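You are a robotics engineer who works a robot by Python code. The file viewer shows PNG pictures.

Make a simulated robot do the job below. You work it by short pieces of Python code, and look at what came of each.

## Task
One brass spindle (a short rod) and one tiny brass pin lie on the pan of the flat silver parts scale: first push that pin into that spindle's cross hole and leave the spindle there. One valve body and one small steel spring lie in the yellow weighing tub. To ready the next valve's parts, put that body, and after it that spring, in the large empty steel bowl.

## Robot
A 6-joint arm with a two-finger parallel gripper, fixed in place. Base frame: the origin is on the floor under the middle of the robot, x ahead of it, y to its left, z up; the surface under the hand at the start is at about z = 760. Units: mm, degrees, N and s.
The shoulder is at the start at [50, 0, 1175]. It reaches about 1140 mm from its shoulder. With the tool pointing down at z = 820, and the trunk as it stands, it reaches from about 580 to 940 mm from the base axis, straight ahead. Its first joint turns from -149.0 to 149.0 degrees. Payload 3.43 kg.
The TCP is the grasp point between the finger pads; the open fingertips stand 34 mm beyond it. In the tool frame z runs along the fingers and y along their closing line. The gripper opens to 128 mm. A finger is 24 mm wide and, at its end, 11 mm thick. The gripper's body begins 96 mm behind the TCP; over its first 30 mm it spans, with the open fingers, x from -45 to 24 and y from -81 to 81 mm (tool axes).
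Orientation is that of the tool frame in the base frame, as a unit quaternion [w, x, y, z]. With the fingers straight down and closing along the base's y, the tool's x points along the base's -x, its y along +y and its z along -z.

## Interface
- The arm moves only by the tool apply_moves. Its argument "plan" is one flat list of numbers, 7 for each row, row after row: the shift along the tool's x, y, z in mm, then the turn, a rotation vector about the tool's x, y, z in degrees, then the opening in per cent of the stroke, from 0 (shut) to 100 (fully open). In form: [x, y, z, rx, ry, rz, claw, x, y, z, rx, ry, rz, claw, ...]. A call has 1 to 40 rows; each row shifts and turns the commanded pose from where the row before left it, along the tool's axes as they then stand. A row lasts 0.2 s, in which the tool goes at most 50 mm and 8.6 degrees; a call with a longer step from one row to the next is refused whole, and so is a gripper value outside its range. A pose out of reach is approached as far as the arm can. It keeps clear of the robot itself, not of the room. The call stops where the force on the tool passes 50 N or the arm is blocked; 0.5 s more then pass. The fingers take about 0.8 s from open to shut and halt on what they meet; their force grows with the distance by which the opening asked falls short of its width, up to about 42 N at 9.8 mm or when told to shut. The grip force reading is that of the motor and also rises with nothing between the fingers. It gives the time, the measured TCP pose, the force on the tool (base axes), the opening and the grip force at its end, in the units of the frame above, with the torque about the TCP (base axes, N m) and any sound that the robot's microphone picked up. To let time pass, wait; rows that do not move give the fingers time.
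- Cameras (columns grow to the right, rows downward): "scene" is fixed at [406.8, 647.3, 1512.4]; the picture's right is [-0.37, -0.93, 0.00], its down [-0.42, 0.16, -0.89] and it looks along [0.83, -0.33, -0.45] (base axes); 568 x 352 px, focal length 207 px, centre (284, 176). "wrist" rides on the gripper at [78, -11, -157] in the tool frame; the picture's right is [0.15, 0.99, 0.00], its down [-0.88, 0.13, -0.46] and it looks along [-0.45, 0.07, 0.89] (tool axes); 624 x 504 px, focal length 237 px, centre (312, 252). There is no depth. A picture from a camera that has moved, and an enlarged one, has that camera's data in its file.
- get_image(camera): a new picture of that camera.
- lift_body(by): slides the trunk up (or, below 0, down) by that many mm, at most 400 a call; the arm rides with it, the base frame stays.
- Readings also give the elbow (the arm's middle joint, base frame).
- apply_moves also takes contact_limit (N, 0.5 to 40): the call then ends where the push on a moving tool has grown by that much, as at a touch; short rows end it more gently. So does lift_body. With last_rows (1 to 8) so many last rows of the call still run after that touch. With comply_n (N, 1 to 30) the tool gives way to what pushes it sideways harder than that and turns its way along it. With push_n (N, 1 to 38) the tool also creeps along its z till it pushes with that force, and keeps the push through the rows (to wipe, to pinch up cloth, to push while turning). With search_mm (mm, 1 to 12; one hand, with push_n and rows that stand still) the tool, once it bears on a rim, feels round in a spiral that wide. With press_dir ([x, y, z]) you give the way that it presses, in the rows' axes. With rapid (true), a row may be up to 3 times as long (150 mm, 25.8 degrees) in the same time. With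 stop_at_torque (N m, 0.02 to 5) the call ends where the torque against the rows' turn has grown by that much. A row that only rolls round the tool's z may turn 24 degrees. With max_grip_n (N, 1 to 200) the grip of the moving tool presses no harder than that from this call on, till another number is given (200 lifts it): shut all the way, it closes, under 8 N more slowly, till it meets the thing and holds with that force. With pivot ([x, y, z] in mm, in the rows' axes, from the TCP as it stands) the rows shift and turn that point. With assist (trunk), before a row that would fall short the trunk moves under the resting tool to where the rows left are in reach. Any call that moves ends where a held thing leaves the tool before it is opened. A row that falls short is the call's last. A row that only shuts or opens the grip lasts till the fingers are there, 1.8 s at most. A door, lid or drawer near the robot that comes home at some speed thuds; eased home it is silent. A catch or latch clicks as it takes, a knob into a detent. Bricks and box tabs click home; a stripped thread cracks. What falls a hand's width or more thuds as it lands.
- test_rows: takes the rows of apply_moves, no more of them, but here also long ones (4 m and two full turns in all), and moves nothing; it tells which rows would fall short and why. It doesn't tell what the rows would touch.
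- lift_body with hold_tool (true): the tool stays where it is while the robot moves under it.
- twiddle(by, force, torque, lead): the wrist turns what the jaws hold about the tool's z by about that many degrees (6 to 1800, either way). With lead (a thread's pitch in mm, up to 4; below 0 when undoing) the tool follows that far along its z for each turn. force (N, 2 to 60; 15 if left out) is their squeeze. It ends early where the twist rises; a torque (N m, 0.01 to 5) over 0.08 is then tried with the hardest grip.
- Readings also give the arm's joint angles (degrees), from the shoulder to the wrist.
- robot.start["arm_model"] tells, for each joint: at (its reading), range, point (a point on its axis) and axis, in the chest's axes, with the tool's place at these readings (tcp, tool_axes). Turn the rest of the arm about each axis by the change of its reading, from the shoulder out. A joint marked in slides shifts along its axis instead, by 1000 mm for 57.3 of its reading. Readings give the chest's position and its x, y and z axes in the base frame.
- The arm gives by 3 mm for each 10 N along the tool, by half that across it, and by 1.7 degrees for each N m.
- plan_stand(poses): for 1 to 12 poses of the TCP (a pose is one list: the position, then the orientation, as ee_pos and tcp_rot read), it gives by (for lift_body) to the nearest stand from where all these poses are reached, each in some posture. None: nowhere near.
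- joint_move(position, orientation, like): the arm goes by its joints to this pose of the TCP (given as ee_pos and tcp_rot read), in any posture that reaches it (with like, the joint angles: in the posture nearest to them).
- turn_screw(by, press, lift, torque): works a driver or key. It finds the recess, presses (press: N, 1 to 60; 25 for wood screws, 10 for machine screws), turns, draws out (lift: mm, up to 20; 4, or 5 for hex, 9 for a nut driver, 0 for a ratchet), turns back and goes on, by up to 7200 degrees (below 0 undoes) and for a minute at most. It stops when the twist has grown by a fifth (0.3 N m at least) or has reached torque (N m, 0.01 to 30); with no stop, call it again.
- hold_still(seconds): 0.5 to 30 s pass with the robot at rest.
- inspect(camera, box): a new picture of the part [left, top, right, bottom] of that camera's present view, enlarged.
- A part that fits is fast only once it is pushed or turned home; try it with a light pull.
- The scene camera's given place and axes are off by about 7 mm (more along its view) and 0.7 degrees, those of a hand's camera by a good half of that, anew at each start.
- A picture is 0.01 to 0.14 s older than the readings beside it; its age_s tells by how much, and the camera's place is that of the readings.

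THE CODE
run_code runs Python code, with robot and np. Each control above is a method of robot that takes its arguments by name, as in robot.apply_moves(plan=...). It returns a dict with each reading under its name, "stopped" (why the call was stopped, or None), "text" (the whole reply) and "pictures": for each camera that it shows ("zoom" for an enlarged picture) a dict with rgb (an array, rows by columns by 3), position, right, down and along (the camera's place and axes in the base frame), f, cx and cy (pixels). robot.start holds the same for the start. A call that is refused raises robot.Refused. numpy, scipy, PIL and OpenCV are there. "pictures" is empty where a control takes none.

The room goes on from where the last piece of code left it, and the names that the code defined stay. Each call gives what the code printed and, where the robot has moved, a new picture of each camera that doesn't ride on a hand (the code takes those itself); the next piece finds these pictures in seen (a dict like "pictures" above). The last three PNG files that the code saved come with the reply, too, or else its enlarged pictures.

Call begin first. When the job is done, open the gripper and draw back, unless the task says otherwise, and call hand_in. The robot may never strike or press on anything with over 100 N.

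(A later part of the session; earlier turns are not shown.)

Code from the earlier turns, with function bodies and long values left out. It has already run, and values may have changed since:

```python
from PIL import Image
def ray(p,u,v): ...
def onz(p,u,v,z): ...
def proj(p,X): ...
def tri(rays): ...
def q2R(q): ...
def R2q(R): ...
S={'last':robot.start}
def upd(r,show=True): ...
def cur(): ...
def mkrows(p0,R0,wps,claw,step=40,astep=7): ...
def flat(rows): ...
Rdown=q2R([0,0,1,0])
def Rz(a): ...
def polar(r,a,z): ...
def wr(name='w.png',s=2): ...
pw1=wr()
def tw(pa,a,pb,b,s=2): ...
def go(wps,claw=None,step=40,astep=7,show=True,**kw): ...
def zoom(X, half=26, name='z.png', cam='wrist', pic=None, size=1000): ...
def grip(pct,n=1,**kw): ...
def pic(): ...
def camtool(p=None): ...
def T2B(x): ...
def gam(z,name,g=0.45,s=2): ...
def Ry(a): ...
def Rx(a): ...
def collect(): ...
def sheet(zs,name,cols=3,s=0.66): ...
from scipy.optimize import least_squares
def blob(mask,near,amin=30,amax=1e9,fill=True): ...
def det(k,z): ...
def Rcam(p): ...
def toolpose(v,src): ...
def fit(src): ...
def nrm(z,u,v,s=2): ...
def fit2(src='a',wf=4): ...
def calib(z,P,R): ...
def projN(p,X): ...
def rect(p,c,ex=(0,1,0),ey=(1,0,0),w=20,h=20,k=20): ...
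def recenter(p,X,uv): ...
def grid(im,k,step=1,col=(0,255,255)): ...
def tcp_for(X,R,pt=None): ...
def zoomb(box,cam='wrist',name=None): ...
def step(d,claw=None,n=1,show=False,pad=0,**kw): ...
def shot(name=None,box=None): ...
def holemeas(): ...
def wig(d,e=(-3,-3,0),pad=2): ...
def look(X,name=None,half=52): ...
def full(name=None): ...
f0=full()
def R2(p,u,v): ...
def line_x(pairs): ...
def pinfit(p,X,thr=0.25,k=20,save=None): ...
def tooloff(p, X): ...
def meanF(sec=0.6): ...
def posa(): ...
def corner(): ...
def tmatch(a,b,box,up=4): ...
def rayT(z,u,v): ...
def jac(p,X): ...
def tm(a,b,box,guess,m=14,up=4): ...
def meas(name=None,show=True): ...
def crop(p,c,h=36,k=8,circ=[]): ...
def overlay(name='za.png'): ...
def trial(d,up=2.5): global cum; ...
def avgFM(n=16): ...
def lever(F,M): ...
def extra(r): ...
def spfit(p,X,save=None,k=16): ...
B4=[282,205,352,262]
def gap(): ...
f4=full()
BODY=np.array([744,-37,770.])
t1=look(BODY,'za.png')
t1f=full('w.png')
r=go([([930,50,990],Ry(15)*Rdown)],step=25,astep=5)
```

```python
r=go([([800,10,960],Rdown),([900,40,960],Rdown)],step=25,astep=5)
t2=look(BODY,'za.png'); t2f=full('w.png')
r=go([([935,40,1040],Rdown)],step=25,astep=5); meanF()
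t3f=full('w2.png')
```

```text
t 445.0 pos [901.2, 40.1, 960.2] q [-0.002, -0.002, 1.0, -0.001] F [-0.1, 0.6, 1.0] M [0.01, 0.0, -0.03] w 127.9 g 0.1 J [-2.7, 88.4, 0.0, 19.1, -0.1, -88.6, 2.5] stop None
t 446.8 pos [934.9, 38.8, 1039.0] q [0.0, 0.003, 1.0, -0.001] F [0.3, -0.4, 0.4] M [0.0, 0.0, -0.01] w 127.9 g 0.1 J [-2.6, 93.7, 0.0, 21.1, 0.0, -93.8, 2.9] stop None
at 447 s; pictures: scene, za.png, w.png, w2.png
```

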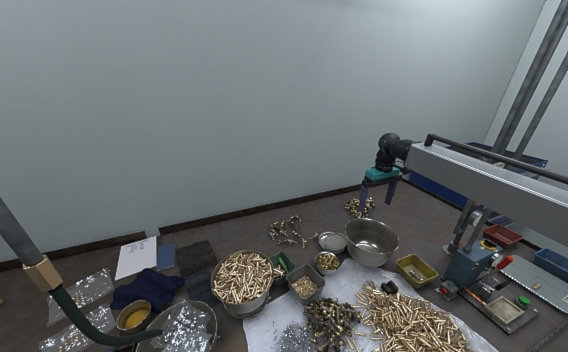

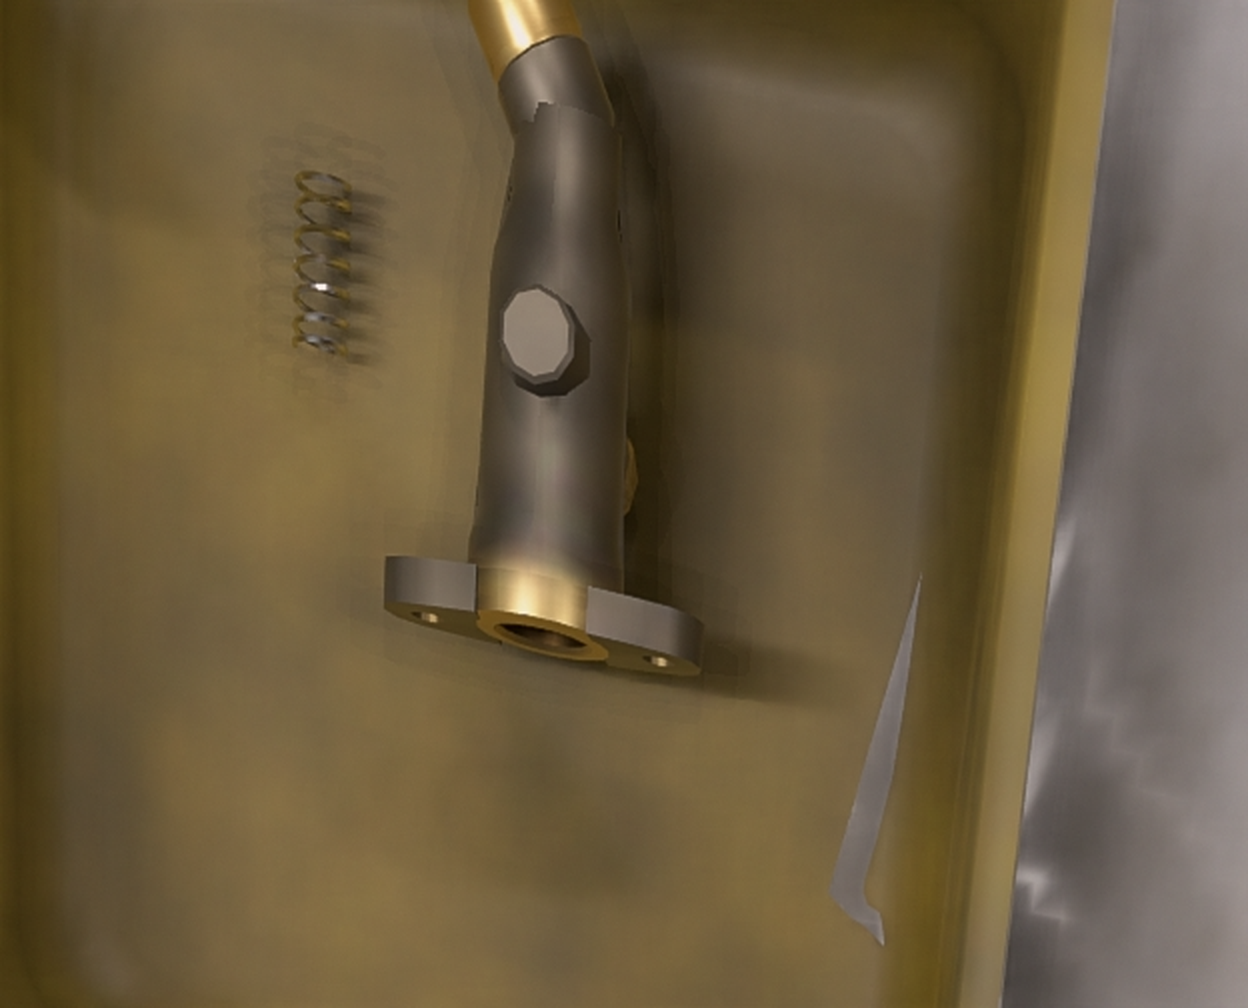

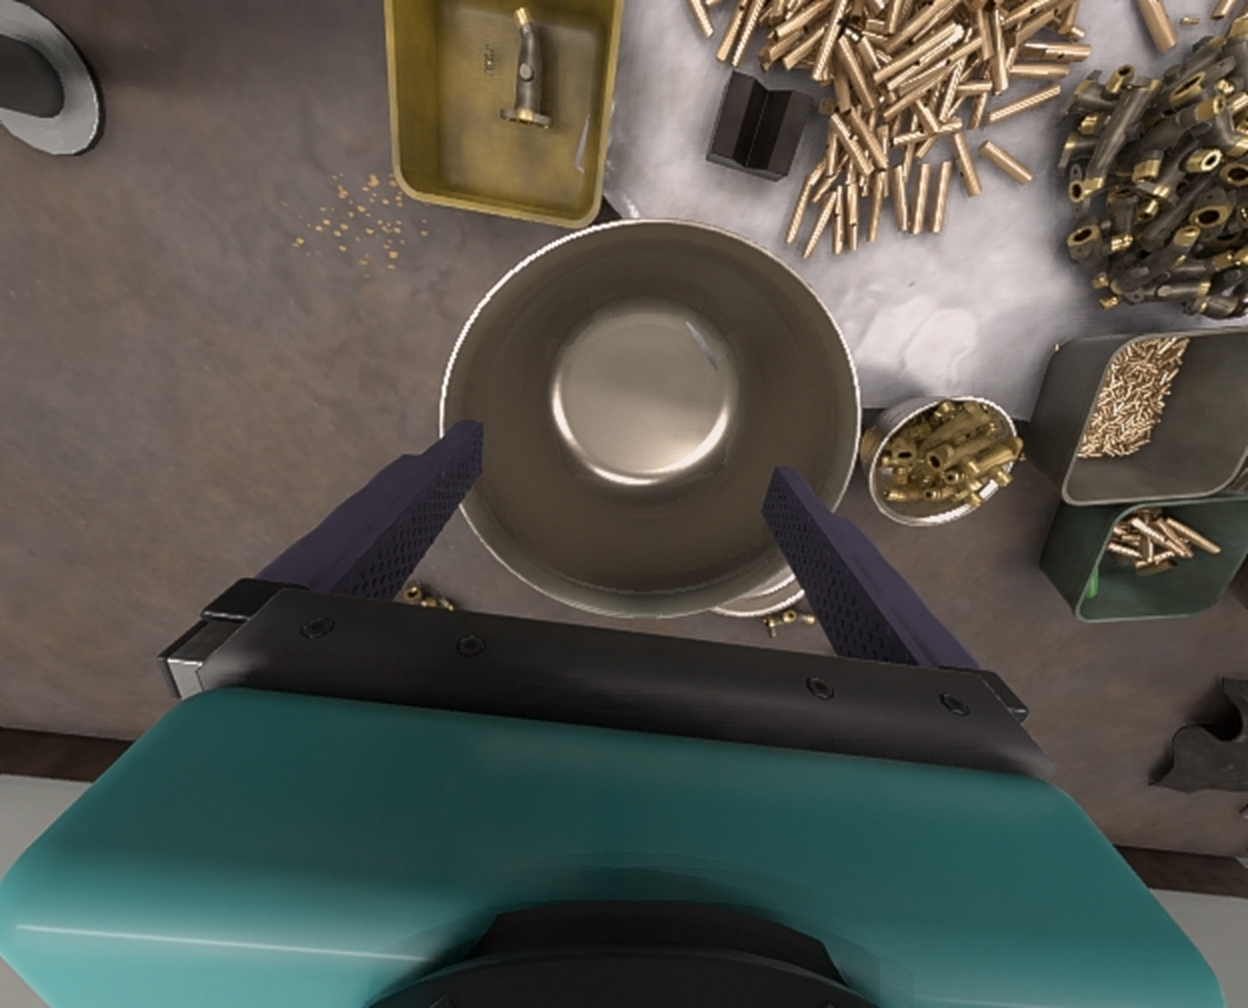

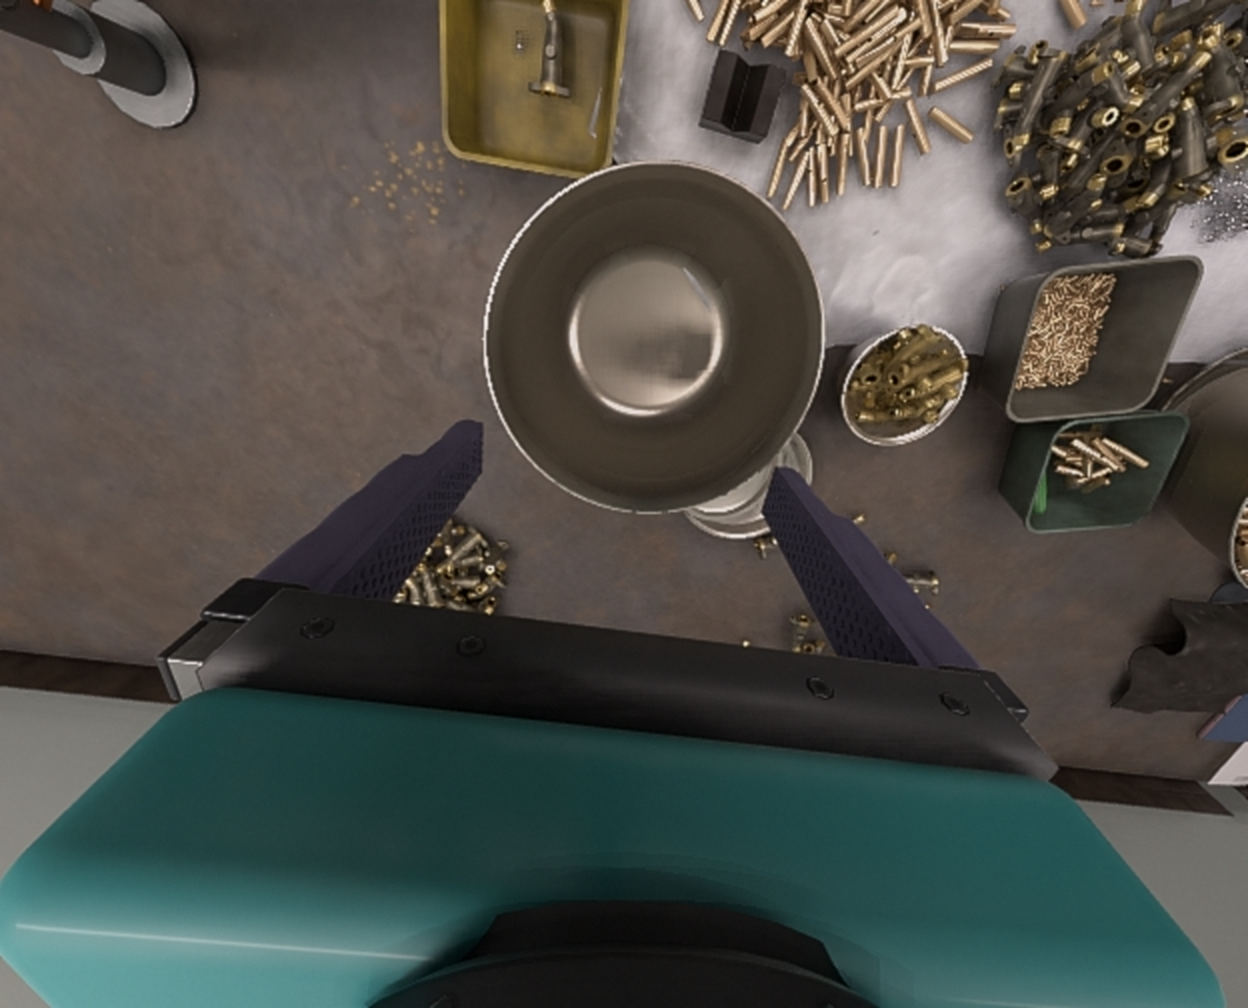

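```python
def T(a,b): 
    X,e=tri([R2(t1,*a),R2(t2,*b)]); return X.round(1),e
print('boss top',T((573,479),(537,333)))
print('flange L',T((415,615),(386,583)),'R',T((690,655),(703,646)))
print('flange top',T((549,665),(532,614)))
print('spring',T((356,326),(322,264)),T((362,268),(323,183)),T((350,384),(320,345)))
print('neck',T((582,258),(540,48)))
print('paper tip',T((770,755),(832,893)))
print('tub rim',tri([R2(t1f,497,455),R2(t2f,404,190)]),tri([R2(t1f,662,474),R2(t2f,590,219)]))
print([onz(t1f,u/2,v/2,805).round(0).tolist() for u,v in ((492,360),(683,380),(600,277),(575,472))])
rim=[(t2f,[(441,410),(640,218),(860,410),(640,616),(510,275),(800,275),(520,577)]),(t3f,[(485,330),(660,160),(824,330),(650,513),(540,210),(780,215),(540,468)]),(t1f,[(557,620),(700,545),(620,570)])]
def res(x):
    return [np.linalg.norm(onz(p,u/2,v/2,x[2])[:2]-x[:2])-x[3] for p,L in rim for u,v in L]
s_=least_squares(res,[890,40,860,100]); print('bowl',s_.x.round(1),s_.fun.round(1))
print('floor',[onz(t2f,u/2,v/2,763).round(0).tolist() for u,v in ((560,400),(728,400),(642,315),(640,478))])
Image.fromarray(grid(rect(t1,[745,-42,771],w=90,h=90,k=12),12)).save('za.png')
```

```text
boss top (array([737.8, -42.2, 791.3]), [0.13, 0.13])
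flange L (array([756.1, -57.1, 782.8]), [0.23, 0.23]) R (array([756. , -27. , 781.7]), [0.17, 0.17])
flange top (array([757.6, -41.9, 789.3]), [0.28, 0.28])
spring (array([729.8, -67.9, 767.1]), [0.18, 0.18]) (array([723.8, -68. , 766.9]), [0.11, 0.11]) (array([735.9, -67.9, 767.3]), [0.2, 0.2])
neck (array([717.1, -44.3, 785.7]), [0.16, 0.16])
paper tip (array([770.7, -15.1, 762. ]), [0.23, 0.23])
tub rim (array([ 803.48109147, -102.08862062,  809.71756669]), [0.11, 0.11]) (array([800.66539023,   3.0995436 , 809.50044812]), [1.11, 1.11])
[[746.0, -108.0, 805.0], [740.0, 5.0, 805.0], [692.0, -51.0, 805.0], [810.0, -52.0, 805.0]]
bowl [909.1  52.3 885.3 109.3] [ 0.1 -0.1  0.8 -0.5 -1.1  0.1  0.6  0.5  0.3 -0.4  0.2  0.2 -0.3 -0.7
  0.6  0.1 -0.3]
floor [[920.0, -10.0, 763.0], [900.0, 117.0, 763.0], [850.0, 42.0, 763.0], [975.0, 62.0, 763.0]]
at 447 s; pictures: za.png
```

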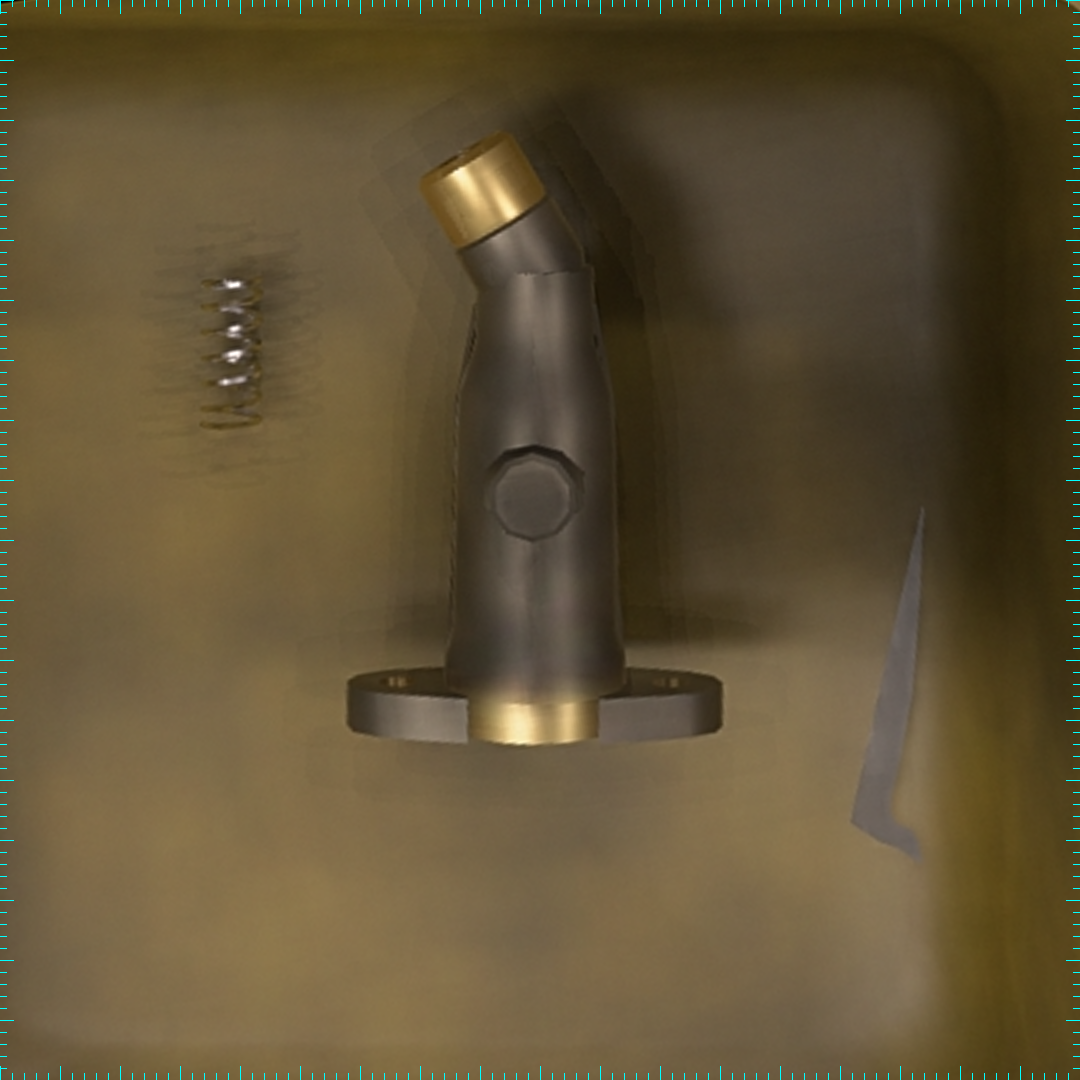

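```python
r=go([([800,-10,980],Rdown),([739,-42,930],Rdown),([739,-42,850],Rdown)],claw=20,step=22)
p=look([738,-42.2,782],'za.png'); print(projN(p,[737.8,-42.2,791.3])*2)
```

```text
t 451.1 pos [739.4, -41.5, 851.2] q [0.001, -0.003, 1.0, 0.001] F [0.1, -0.3, -0.7] M [-0.01, -0.01, 0.0] w 25.9 g 0.0 J [3.5, 79.2, 0.0, 10.5, 0.1, -79.0, -3.6] stop None
[618.44874176 543.81074158]
at 452 s; pictures: scene, za.png
```

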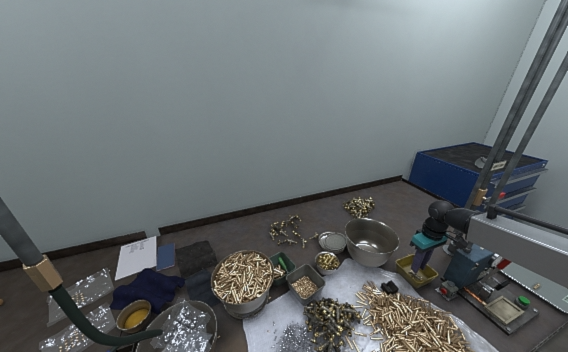

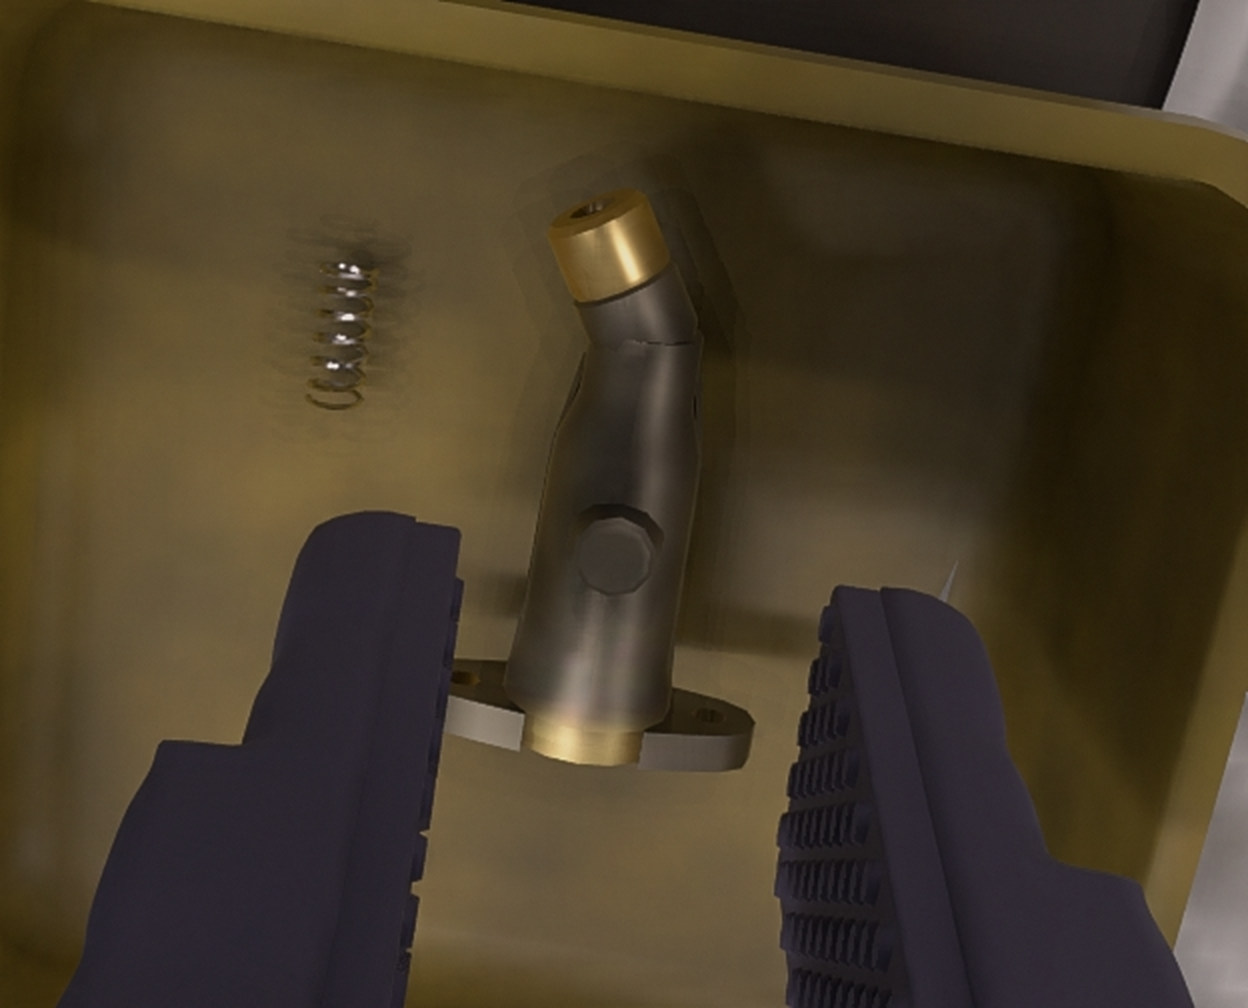

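```python
r=go([([738,-42.2,808],Rdown)],step=4,contact_limit=3)
p=shot('za.png',[264,190,368,274])
if not r['stopped']:
    r=grip(0,2,max_grip_n=15); print(meanF(1),S['last']['width'],S['last']['grasp_force'])
    r=step([0,0,15],n=6,show=True); extra(r); print(meanF(1),S['last']['width'])
    p=shot('zb.png',[264,190,368,274])
```

```text
t 454.3 pos [736.8, -43.5, 809.6] q [0.002, 0.003, 1.0, 0.001] F [-0.2, -0.4, 0.3] M [0.02, 0.02, 0.02] w 25.9 g 0.1 J [3.5, 75.7, 0.0, 10.9, 0.1, -75.6, -3.2] stop None
t 456.1 pos [738.7, -41.2, 809.8] q [-0.003, 0.004, 1.0, 0.001] F [-1.0, -0.4, 0.6] M [0.01, 0.05, -0.02] w 12.9 g 12.8 J [3.6, 75.9, 0.0, 11.1, 0.2, -76.1, -3.3] stop None
[0.06 0.08 0.32] 12.9 12.8
t 458.6 pos [739.6, -41.4, 823.5] q [-0.002, 0.004, 1.0, 0.001] F [-0.3, -0.3, -0.5] M [0.0, 0.0, -0.01] w 12.9 g 12.8 J [3.6, 77.0, 0.0, 10.9, 0.2, -77.2, -3.3] stop None
[-0.1  -0.06 -0.08] 12.9
at 460 s; pictures: scene, za.png, zb.png
```

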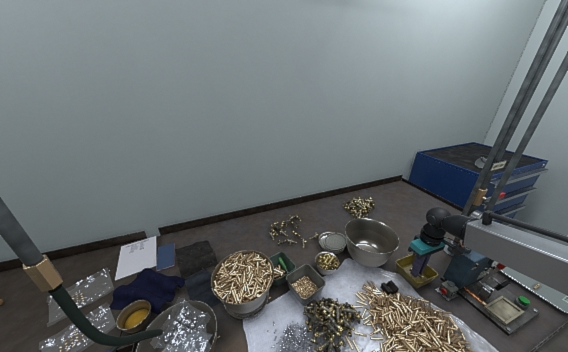

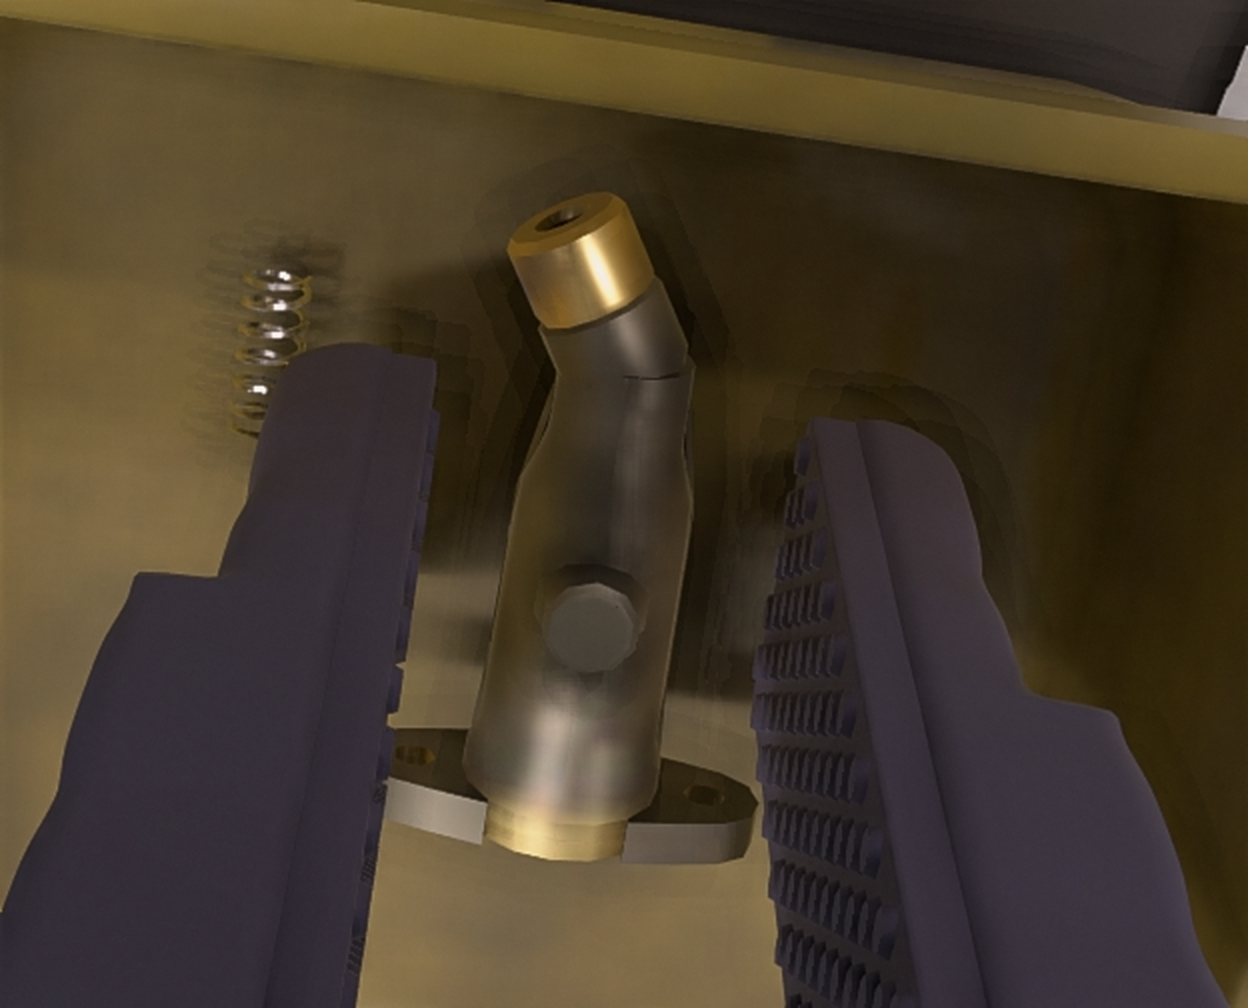

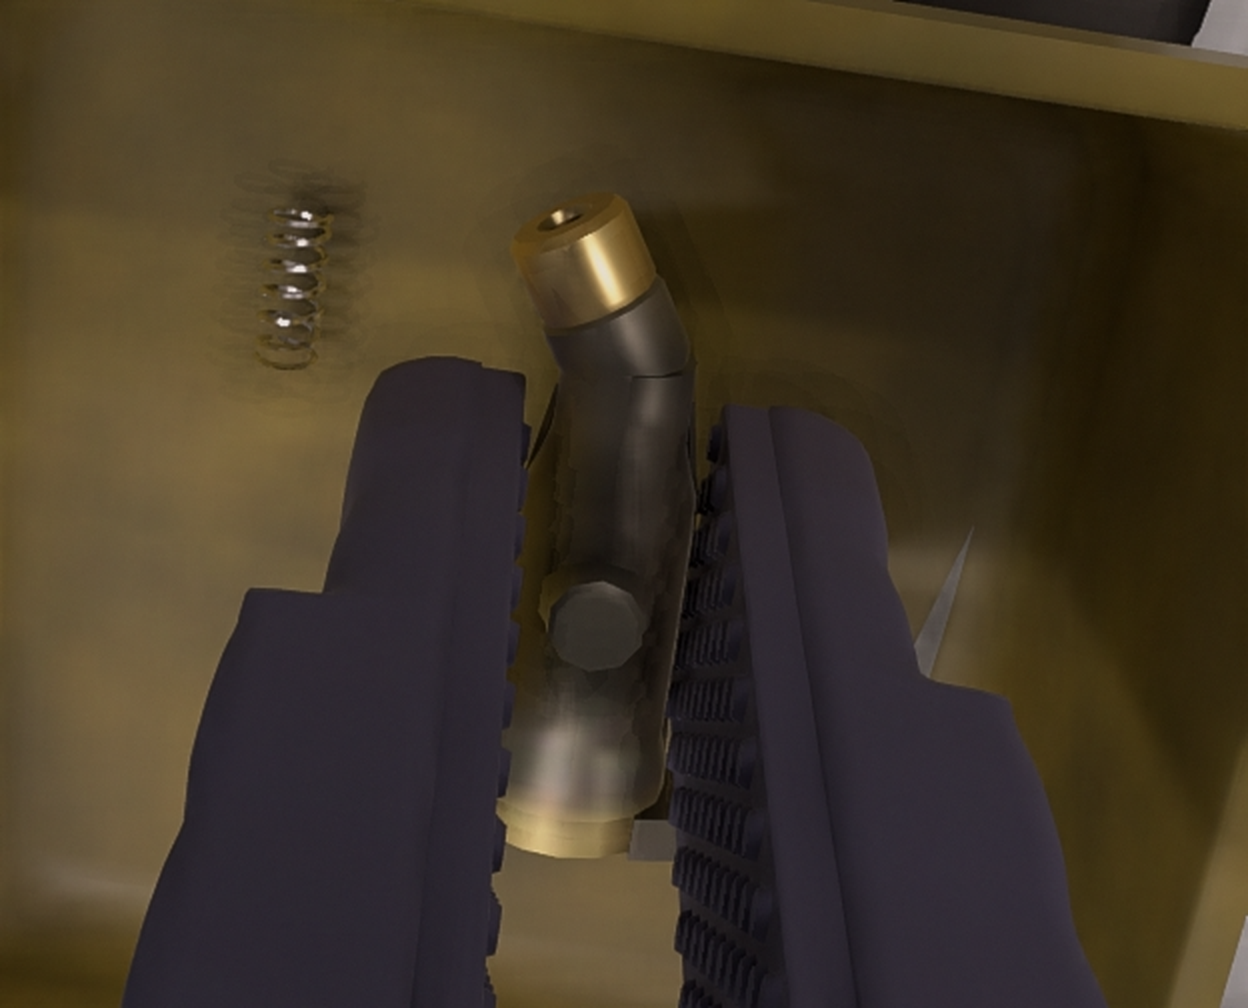

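```python
r=go([([745,-35,965],Rdown),([910,66,965],Rdown)],step=14); extra(r)
r=go([([910,66,870],Rdown)],step=12,contact_limit=4); extra(r)
wr('w.png')
if not r['stopped']:
    r=go([([910,66,815],Rdown)],step=5,contact_limit=3); extra(r)
    F0=meanF(1); print(F0)
    if not r['stopped']:
        for i in range(16):
            r=step([0,0,-1],pad=3); F=np.array(r['mean force']); print(r['ee_pos'],F-F0)
            if F[2]-F0[2]>1.0: break
p=shot('za.png',[250,180,382,287])
```

```text
t 465.1 pos [909.0, 66.5, 966.2] q [0.004, -0.003, 1.0, -0.002] F [0.4, -0.2, -1.4] M [0.04, -0.01, -0.02] w 12.9 g 13.0 J [-4.5, 88.8, 0.0, 19.5, -0.2, -88.5, 4.1] stop None
t 469.4 pos [910.4, 65.4, 868.4] q [-0.003, -0.001, 1.0, 0.002] F [1.0, 0.4, -1.3] M [-0.05, -0.03, 0.0] w 12.9 g 12.5 J [-4.4, 82.4, 0.0, 20.1, 0.2, -82.7, 4.2] stop None
t 472.0 pos [909.1, 66.8, 814.8] q [0.0, 0.002, 1.0, 0.0] F [-0.2, -0.1, -0.5] M [0.02, 0.0, -0.01] w 12.9 g 12.2 J [-4.4, 79.0, 0.0, 20.5, 0.1, -79.0, 4.6] stop None
[ 0.19 -0.14 -0.31]
[908.3, 66.3, 813.2] [-0.17  0.25  0.11]
[908.3, 66.3, 812.9] [-0.31  0.15  0.08]
[907.6, 66.3, 812.6] [-0.23  0.12 -0.11]
[908.4, 66.5, 811.8] [-0.09  0.28 -0.08]
[909.2, 66.9, 811.3] [-0.1   0.2   0.18]
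[908.2, 66.8, 808.4] [-0.3  -0.16 -0.24]
[908.2, 66.8, 808.4] [-0.26  0.12  2.64]
at 479 s; pictures: scene, w.png, za.png
```

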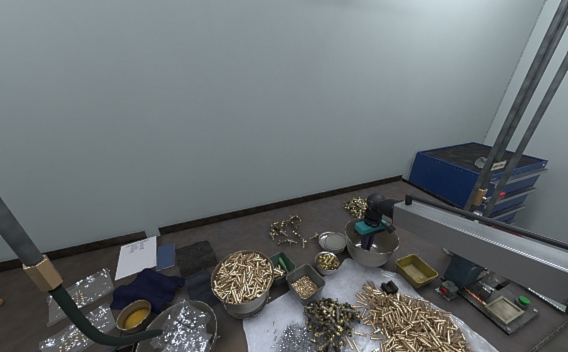

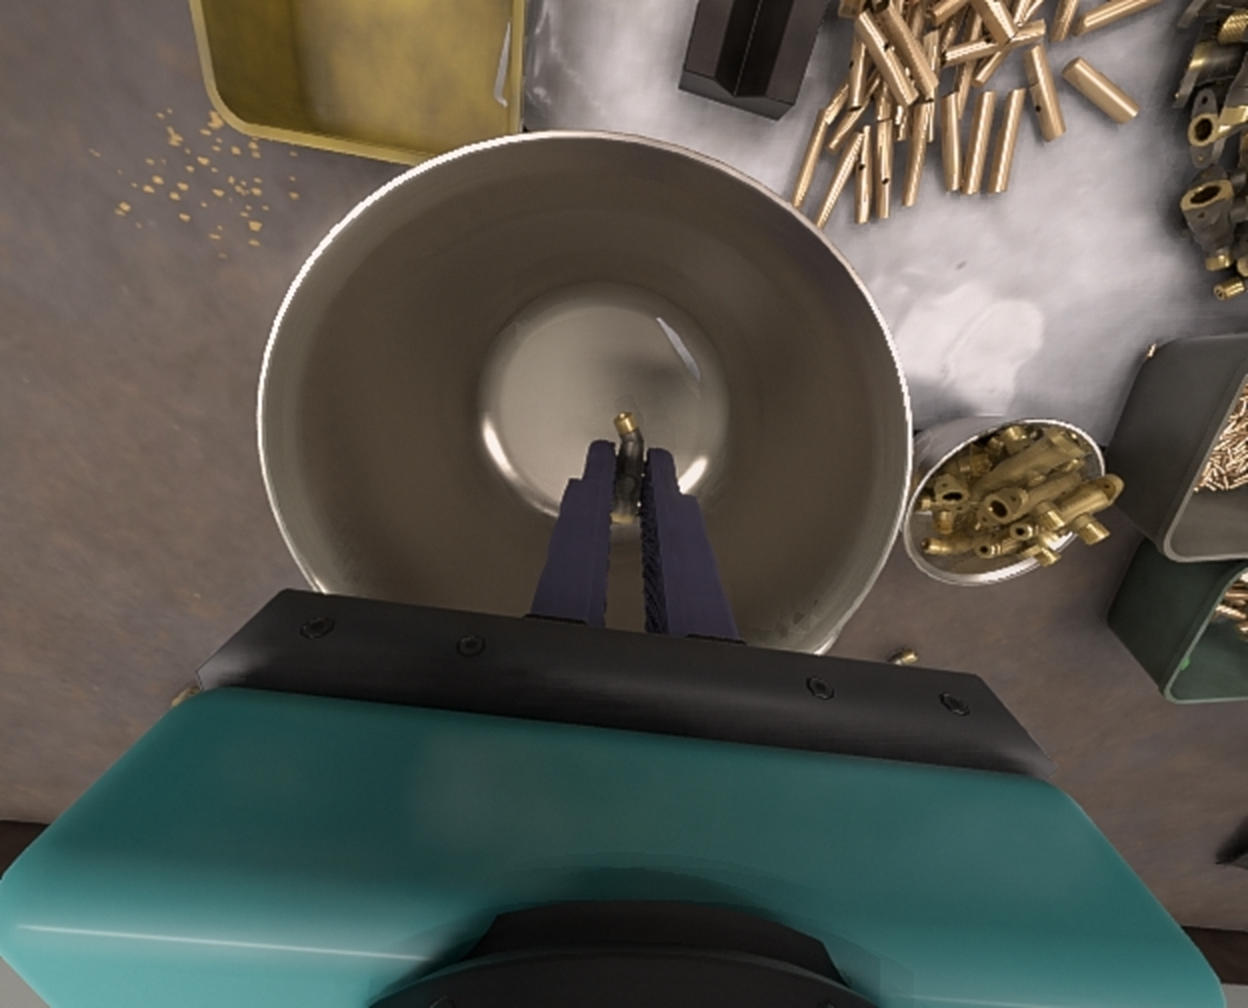

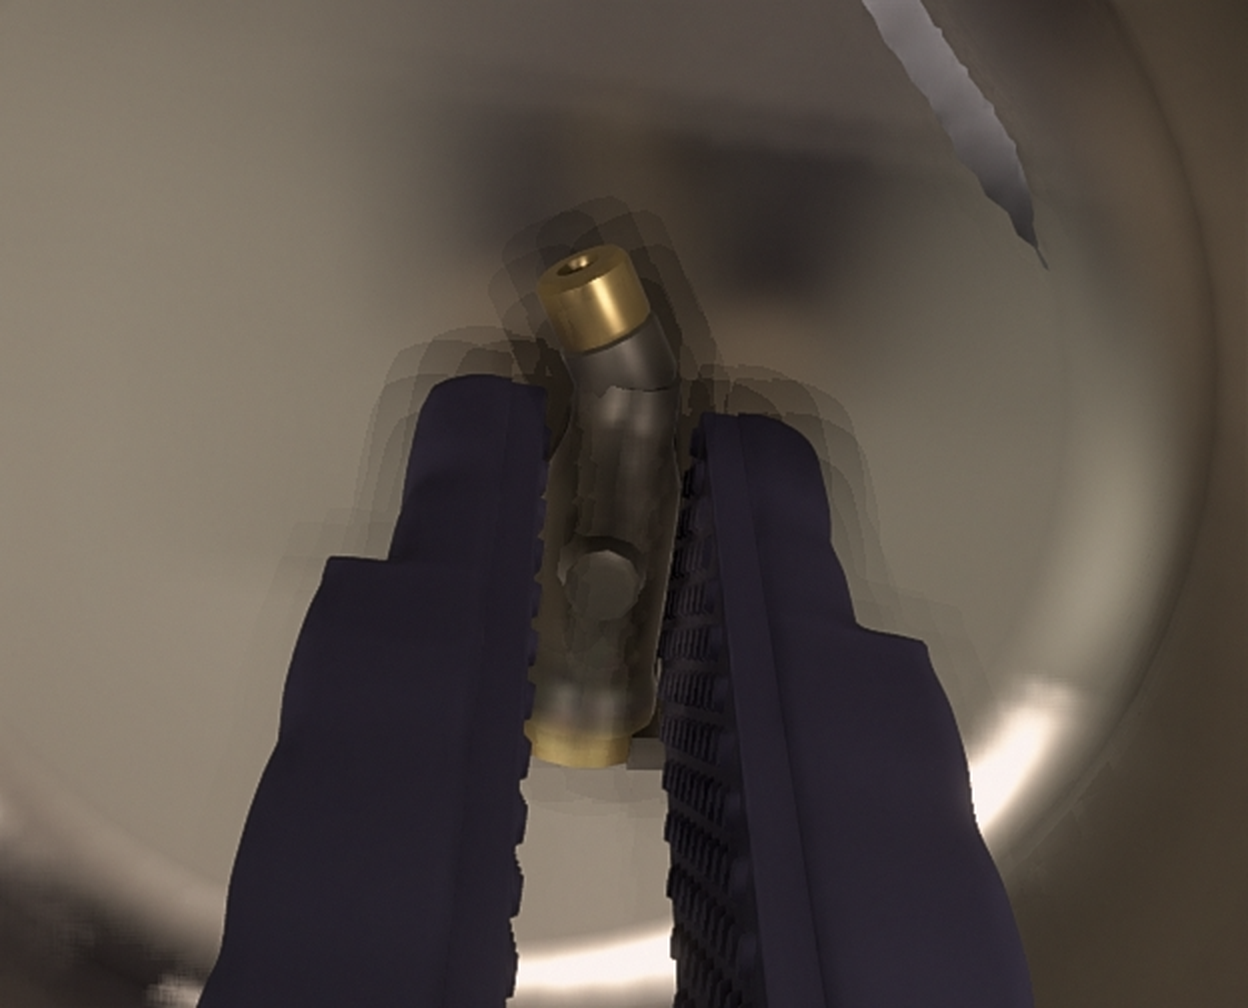

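```python
r=grip(22,2); extra(r); meanF(1)
r=step([0,0,30],n=8); meanF(1); pbody=look([905,66,780],'zb.png')
r=go([([905,60,965],Rdown),([745,-40,965],Rdown),([730,-60,900],Rdown),([730,-68,840],Rdown)],claw=14,step=20)
SPR=np.array([729.8,-68,766.3])
p=look(SPR,'za.png'); print(projN(p,SPR)*2); wr();
```

```text
t 480.2 pos [908.5, 65.8, 808.5] q [0.0, 0.002, 1.0, 0.0] F [0.3, 0.1, 0.2] M [0.0, 0.0, 0.0] w 28.2 g 0.1 J [-4.4, 78.5, 0.0, 20.6, 0.0, -78.5, 4.6] stop None
t 490.2 pos [730.0, -67.0, 841.7] q [0.001, 0.001, 1.0, 0.001] F [0.3, -0.1, 0.0] M [-0.02, 0.0, 0.0] w 17.7 g 0.0 J [5.7, 78.3, 0.0, 10.1, 0.1, -78.1, -5.5] stop None
[622.46281702 506.24857447]
at 491 s; pictures: scene, zb.png, za.png, w.png
```

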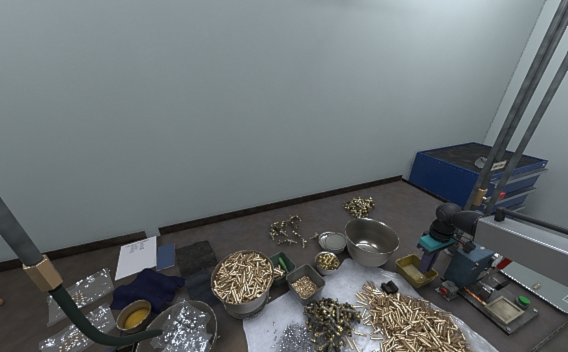

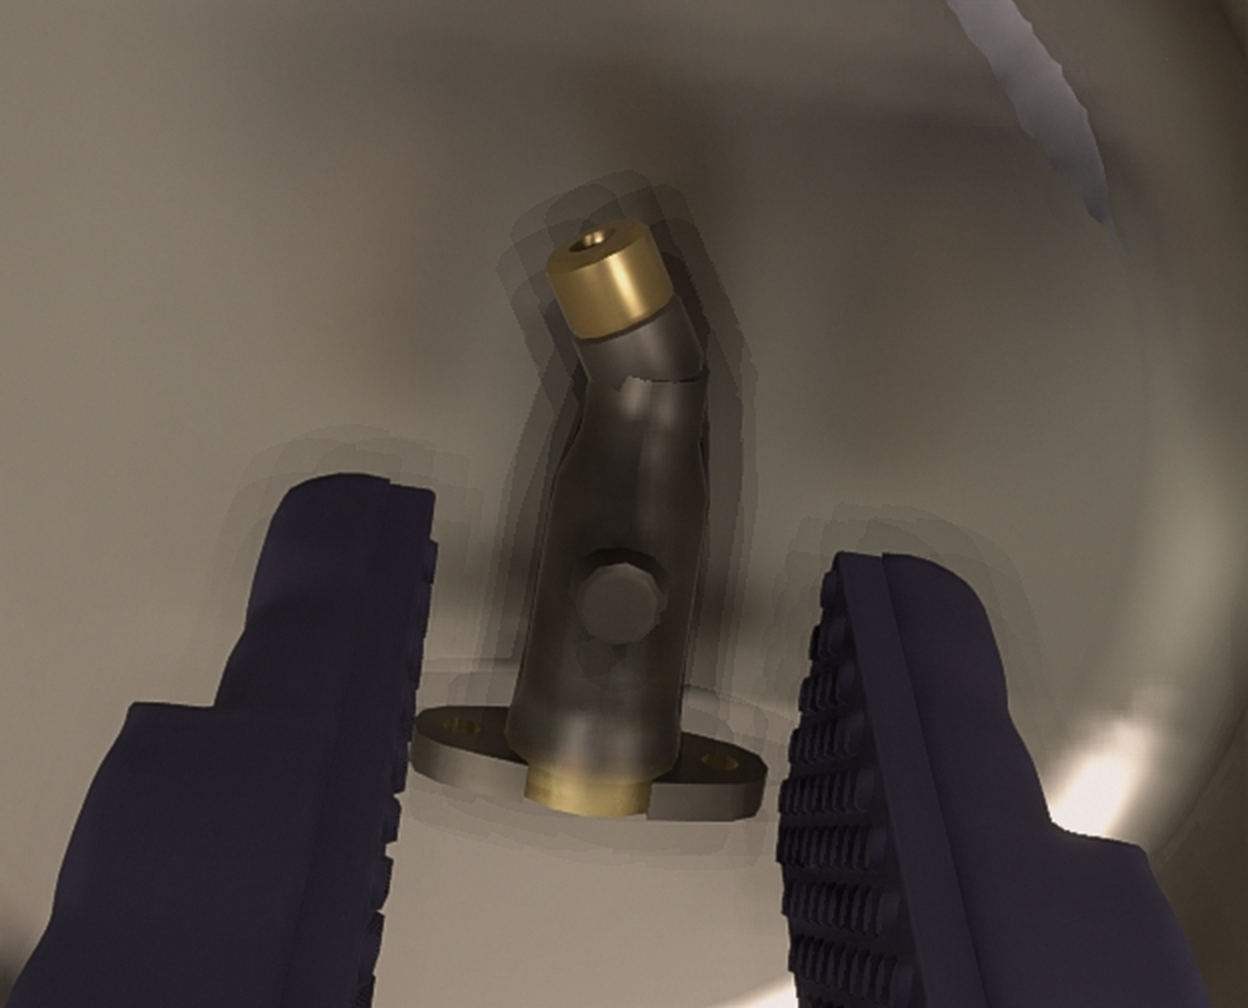

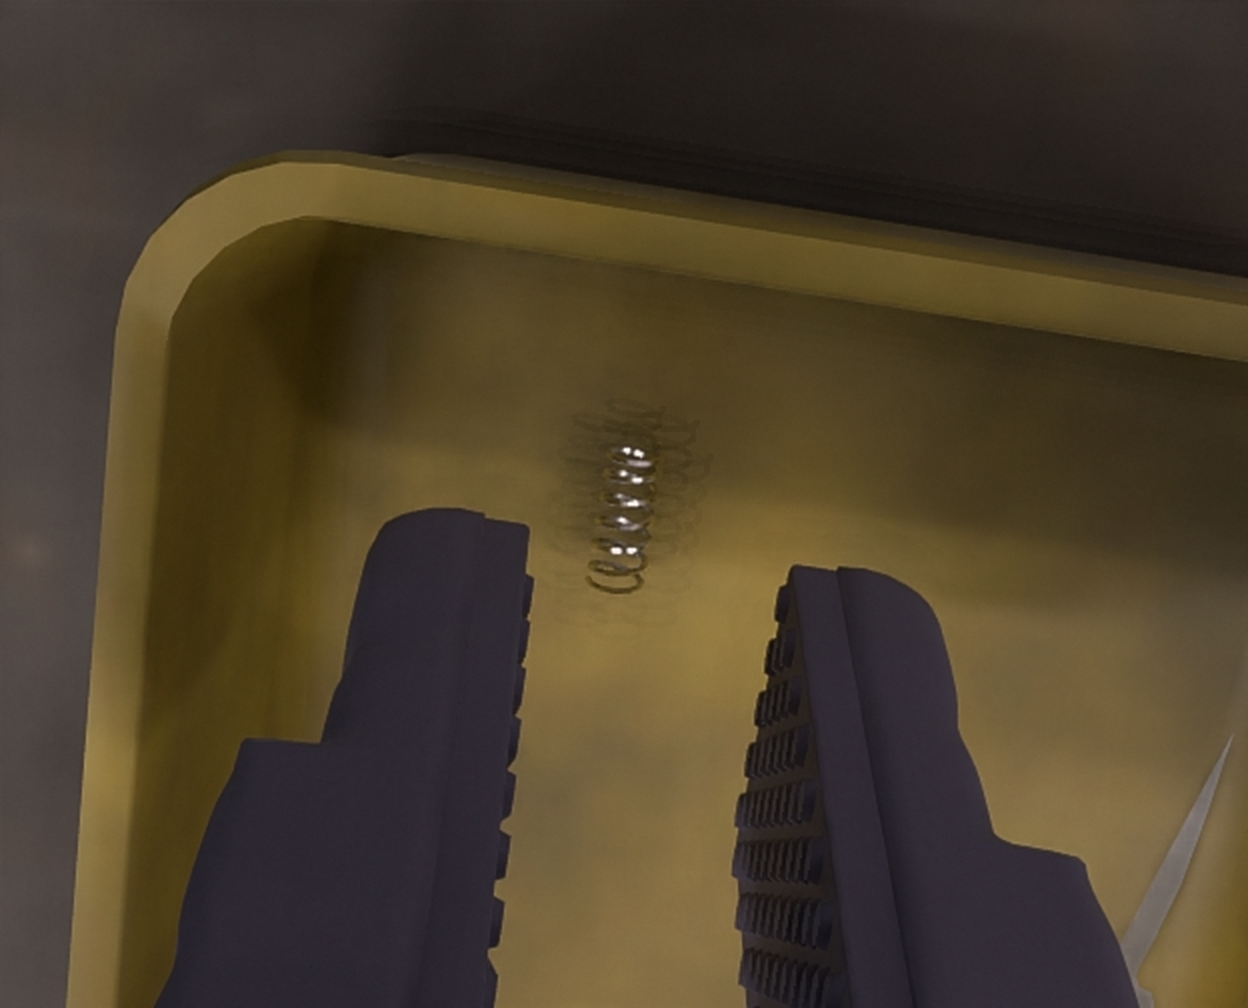

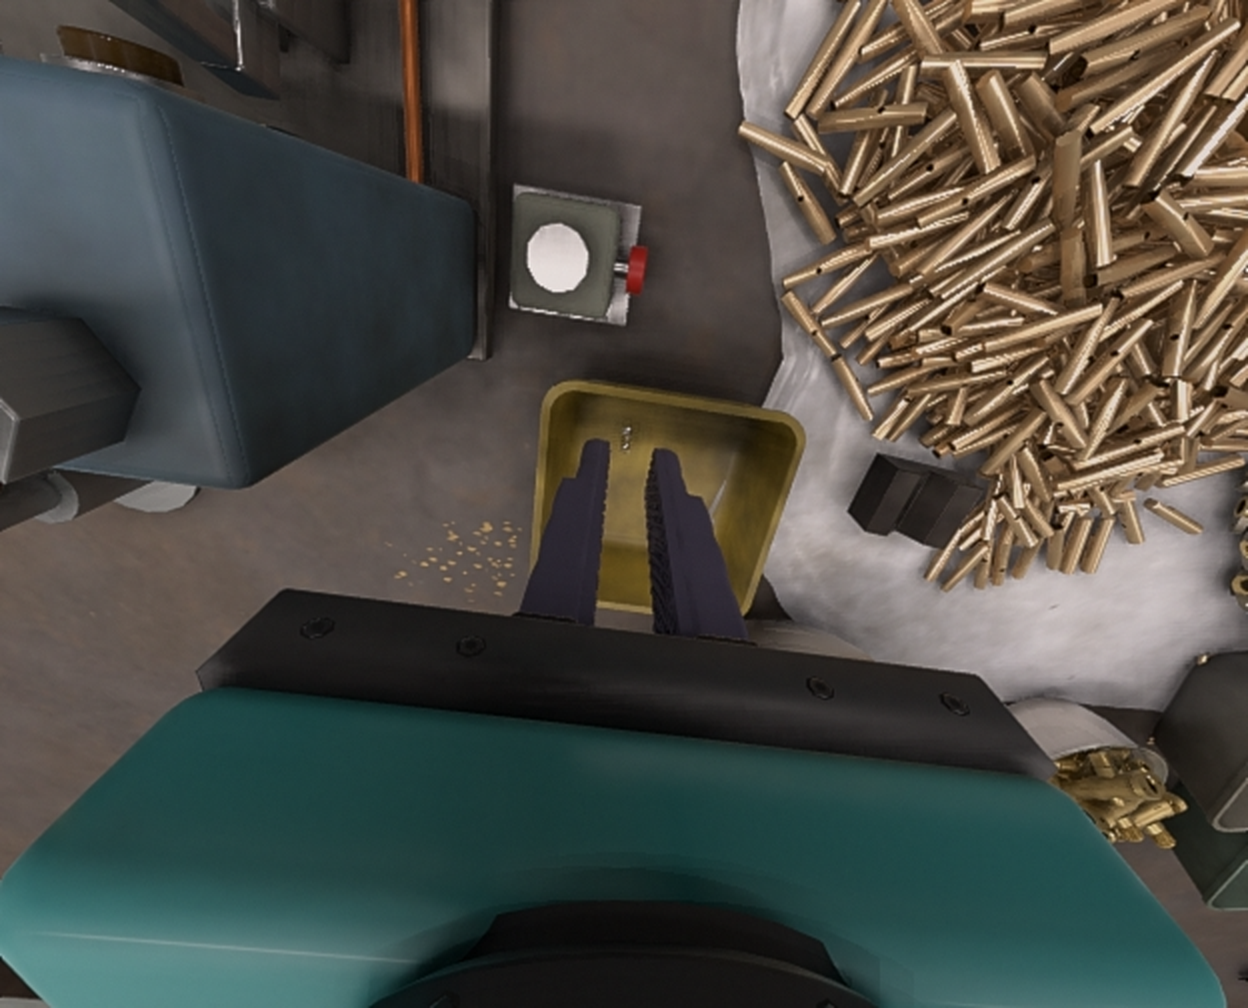

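```python
t4f=full()
print('box top corner',tri([R2(t4f,243,485),R2(t1f,278,250)]))
print('box foot corner',tri([R2(t4f,474,350),R2(t1f,443,254)]))
print('box top front',tri([R2(t4f,160,100),R2(pw1,515,268)]))
print('spring',tri([R2(p,622,519),R2(t1,356,326),R2(t2,322,264)]), onz(p,622/2,519/2,766))
print('tub wall',onz(p,150/2,450/2,809),onz(p,310/2,450/2,764),onz(p,622/2,265/2,809))
zoomb([400,190,520,300],cam='scene',name='zc.png');
```

```text
box top corner (array([ 697.11898998, -147.89884107,  921.47012275]), [0.61, 0.61])
box foot corner (array([ 695.25160316, -145.82706168,  774.0340134 ]), [0.58, 0.58])
box top front (array([ 637.70115813, -138.06850889,  930.72516416]), [1.76, 1.76])
spring (array([729.99909202, -67.81431193, 768.10383717]), [0.35, 0.32, 0.33]) [731.0721905  -67.84702868 766.        ]
tub wall [ 716.12432629 -104.07206691  809.        ] [729.64748281 -95.79004753 764.        ] [697.86646385 -72.79149577 809.        ]
at 491 s; pictures: zc.png
```

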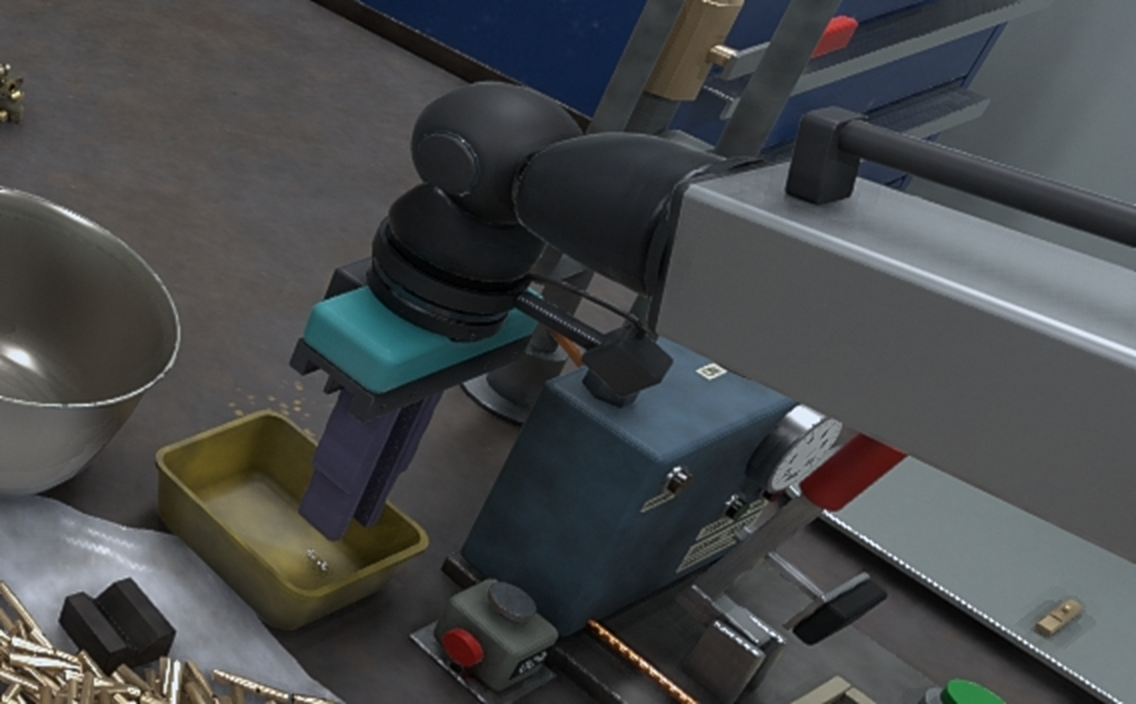

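```python
r=go([([734.5,-67.8,838],Rdown)],claw=11,step=5,max_grip_n=200)
r=go([([734.5,-67.8,803],Rdown)],step=3,contact_limit=3); extra(r)
F0=meanF(1); p=shot('za.png',[264,190,368,274])
if not r['stopped']:
    for i in range(18):
        step([0,0,-1 if i<3 else -.6]); F=meanF(); print(S['last']['ee_pos'],(F-F0).round(2))
        if np.linalg.norm(F-F0)>1.1: break
p=shot('zb.png',B4)
```

```text
t 491.8 pos [733.9, -67.4, 837.6] q [0.001, 0.001, 1.0, 0.0] F [-0.6, -0.3, 0.0] M [0.02, -0.01, 0.01] w 13.9 g 0.1 J [5.7, 78.0, 0.0, 10.4, 0.1, -77.9, -5.6] stop None
t 494.6 pos [734.8, -68.3, 803.1] q [-0.001, -0.001, 1.0, 0.001] F [0.8, 0.6, -0.1] M [0.01, -0.02, -0.01] w 13.9 g 0.0 J [5.8, 75.3, 0.0, 11.0, 0.1, -75.4, -6.0] stop None
[735.2, -69.0, 802.4] [-0.29  0.17  0.13]
[733.5, -69.2, 801.9] [-0.1   0.04  0.  ]
[733.0, -68.3, 799.9] [ 0.12  0.06 -0.15]
[733.5, -69.4, 800.2] [-0.2  -0.53 -0.42]
[733.5, -69.4, 800.2] [-0.42 -0.01 -0.2 ]
[733.8, -68.8, 797.2] [ 0.09 -0.44  0.96]
[733.7, -68.8, 797.2] [ 0.26 -0.14  2.6 ]
at 502 s; pictures: scene, za.png, zb.png
```

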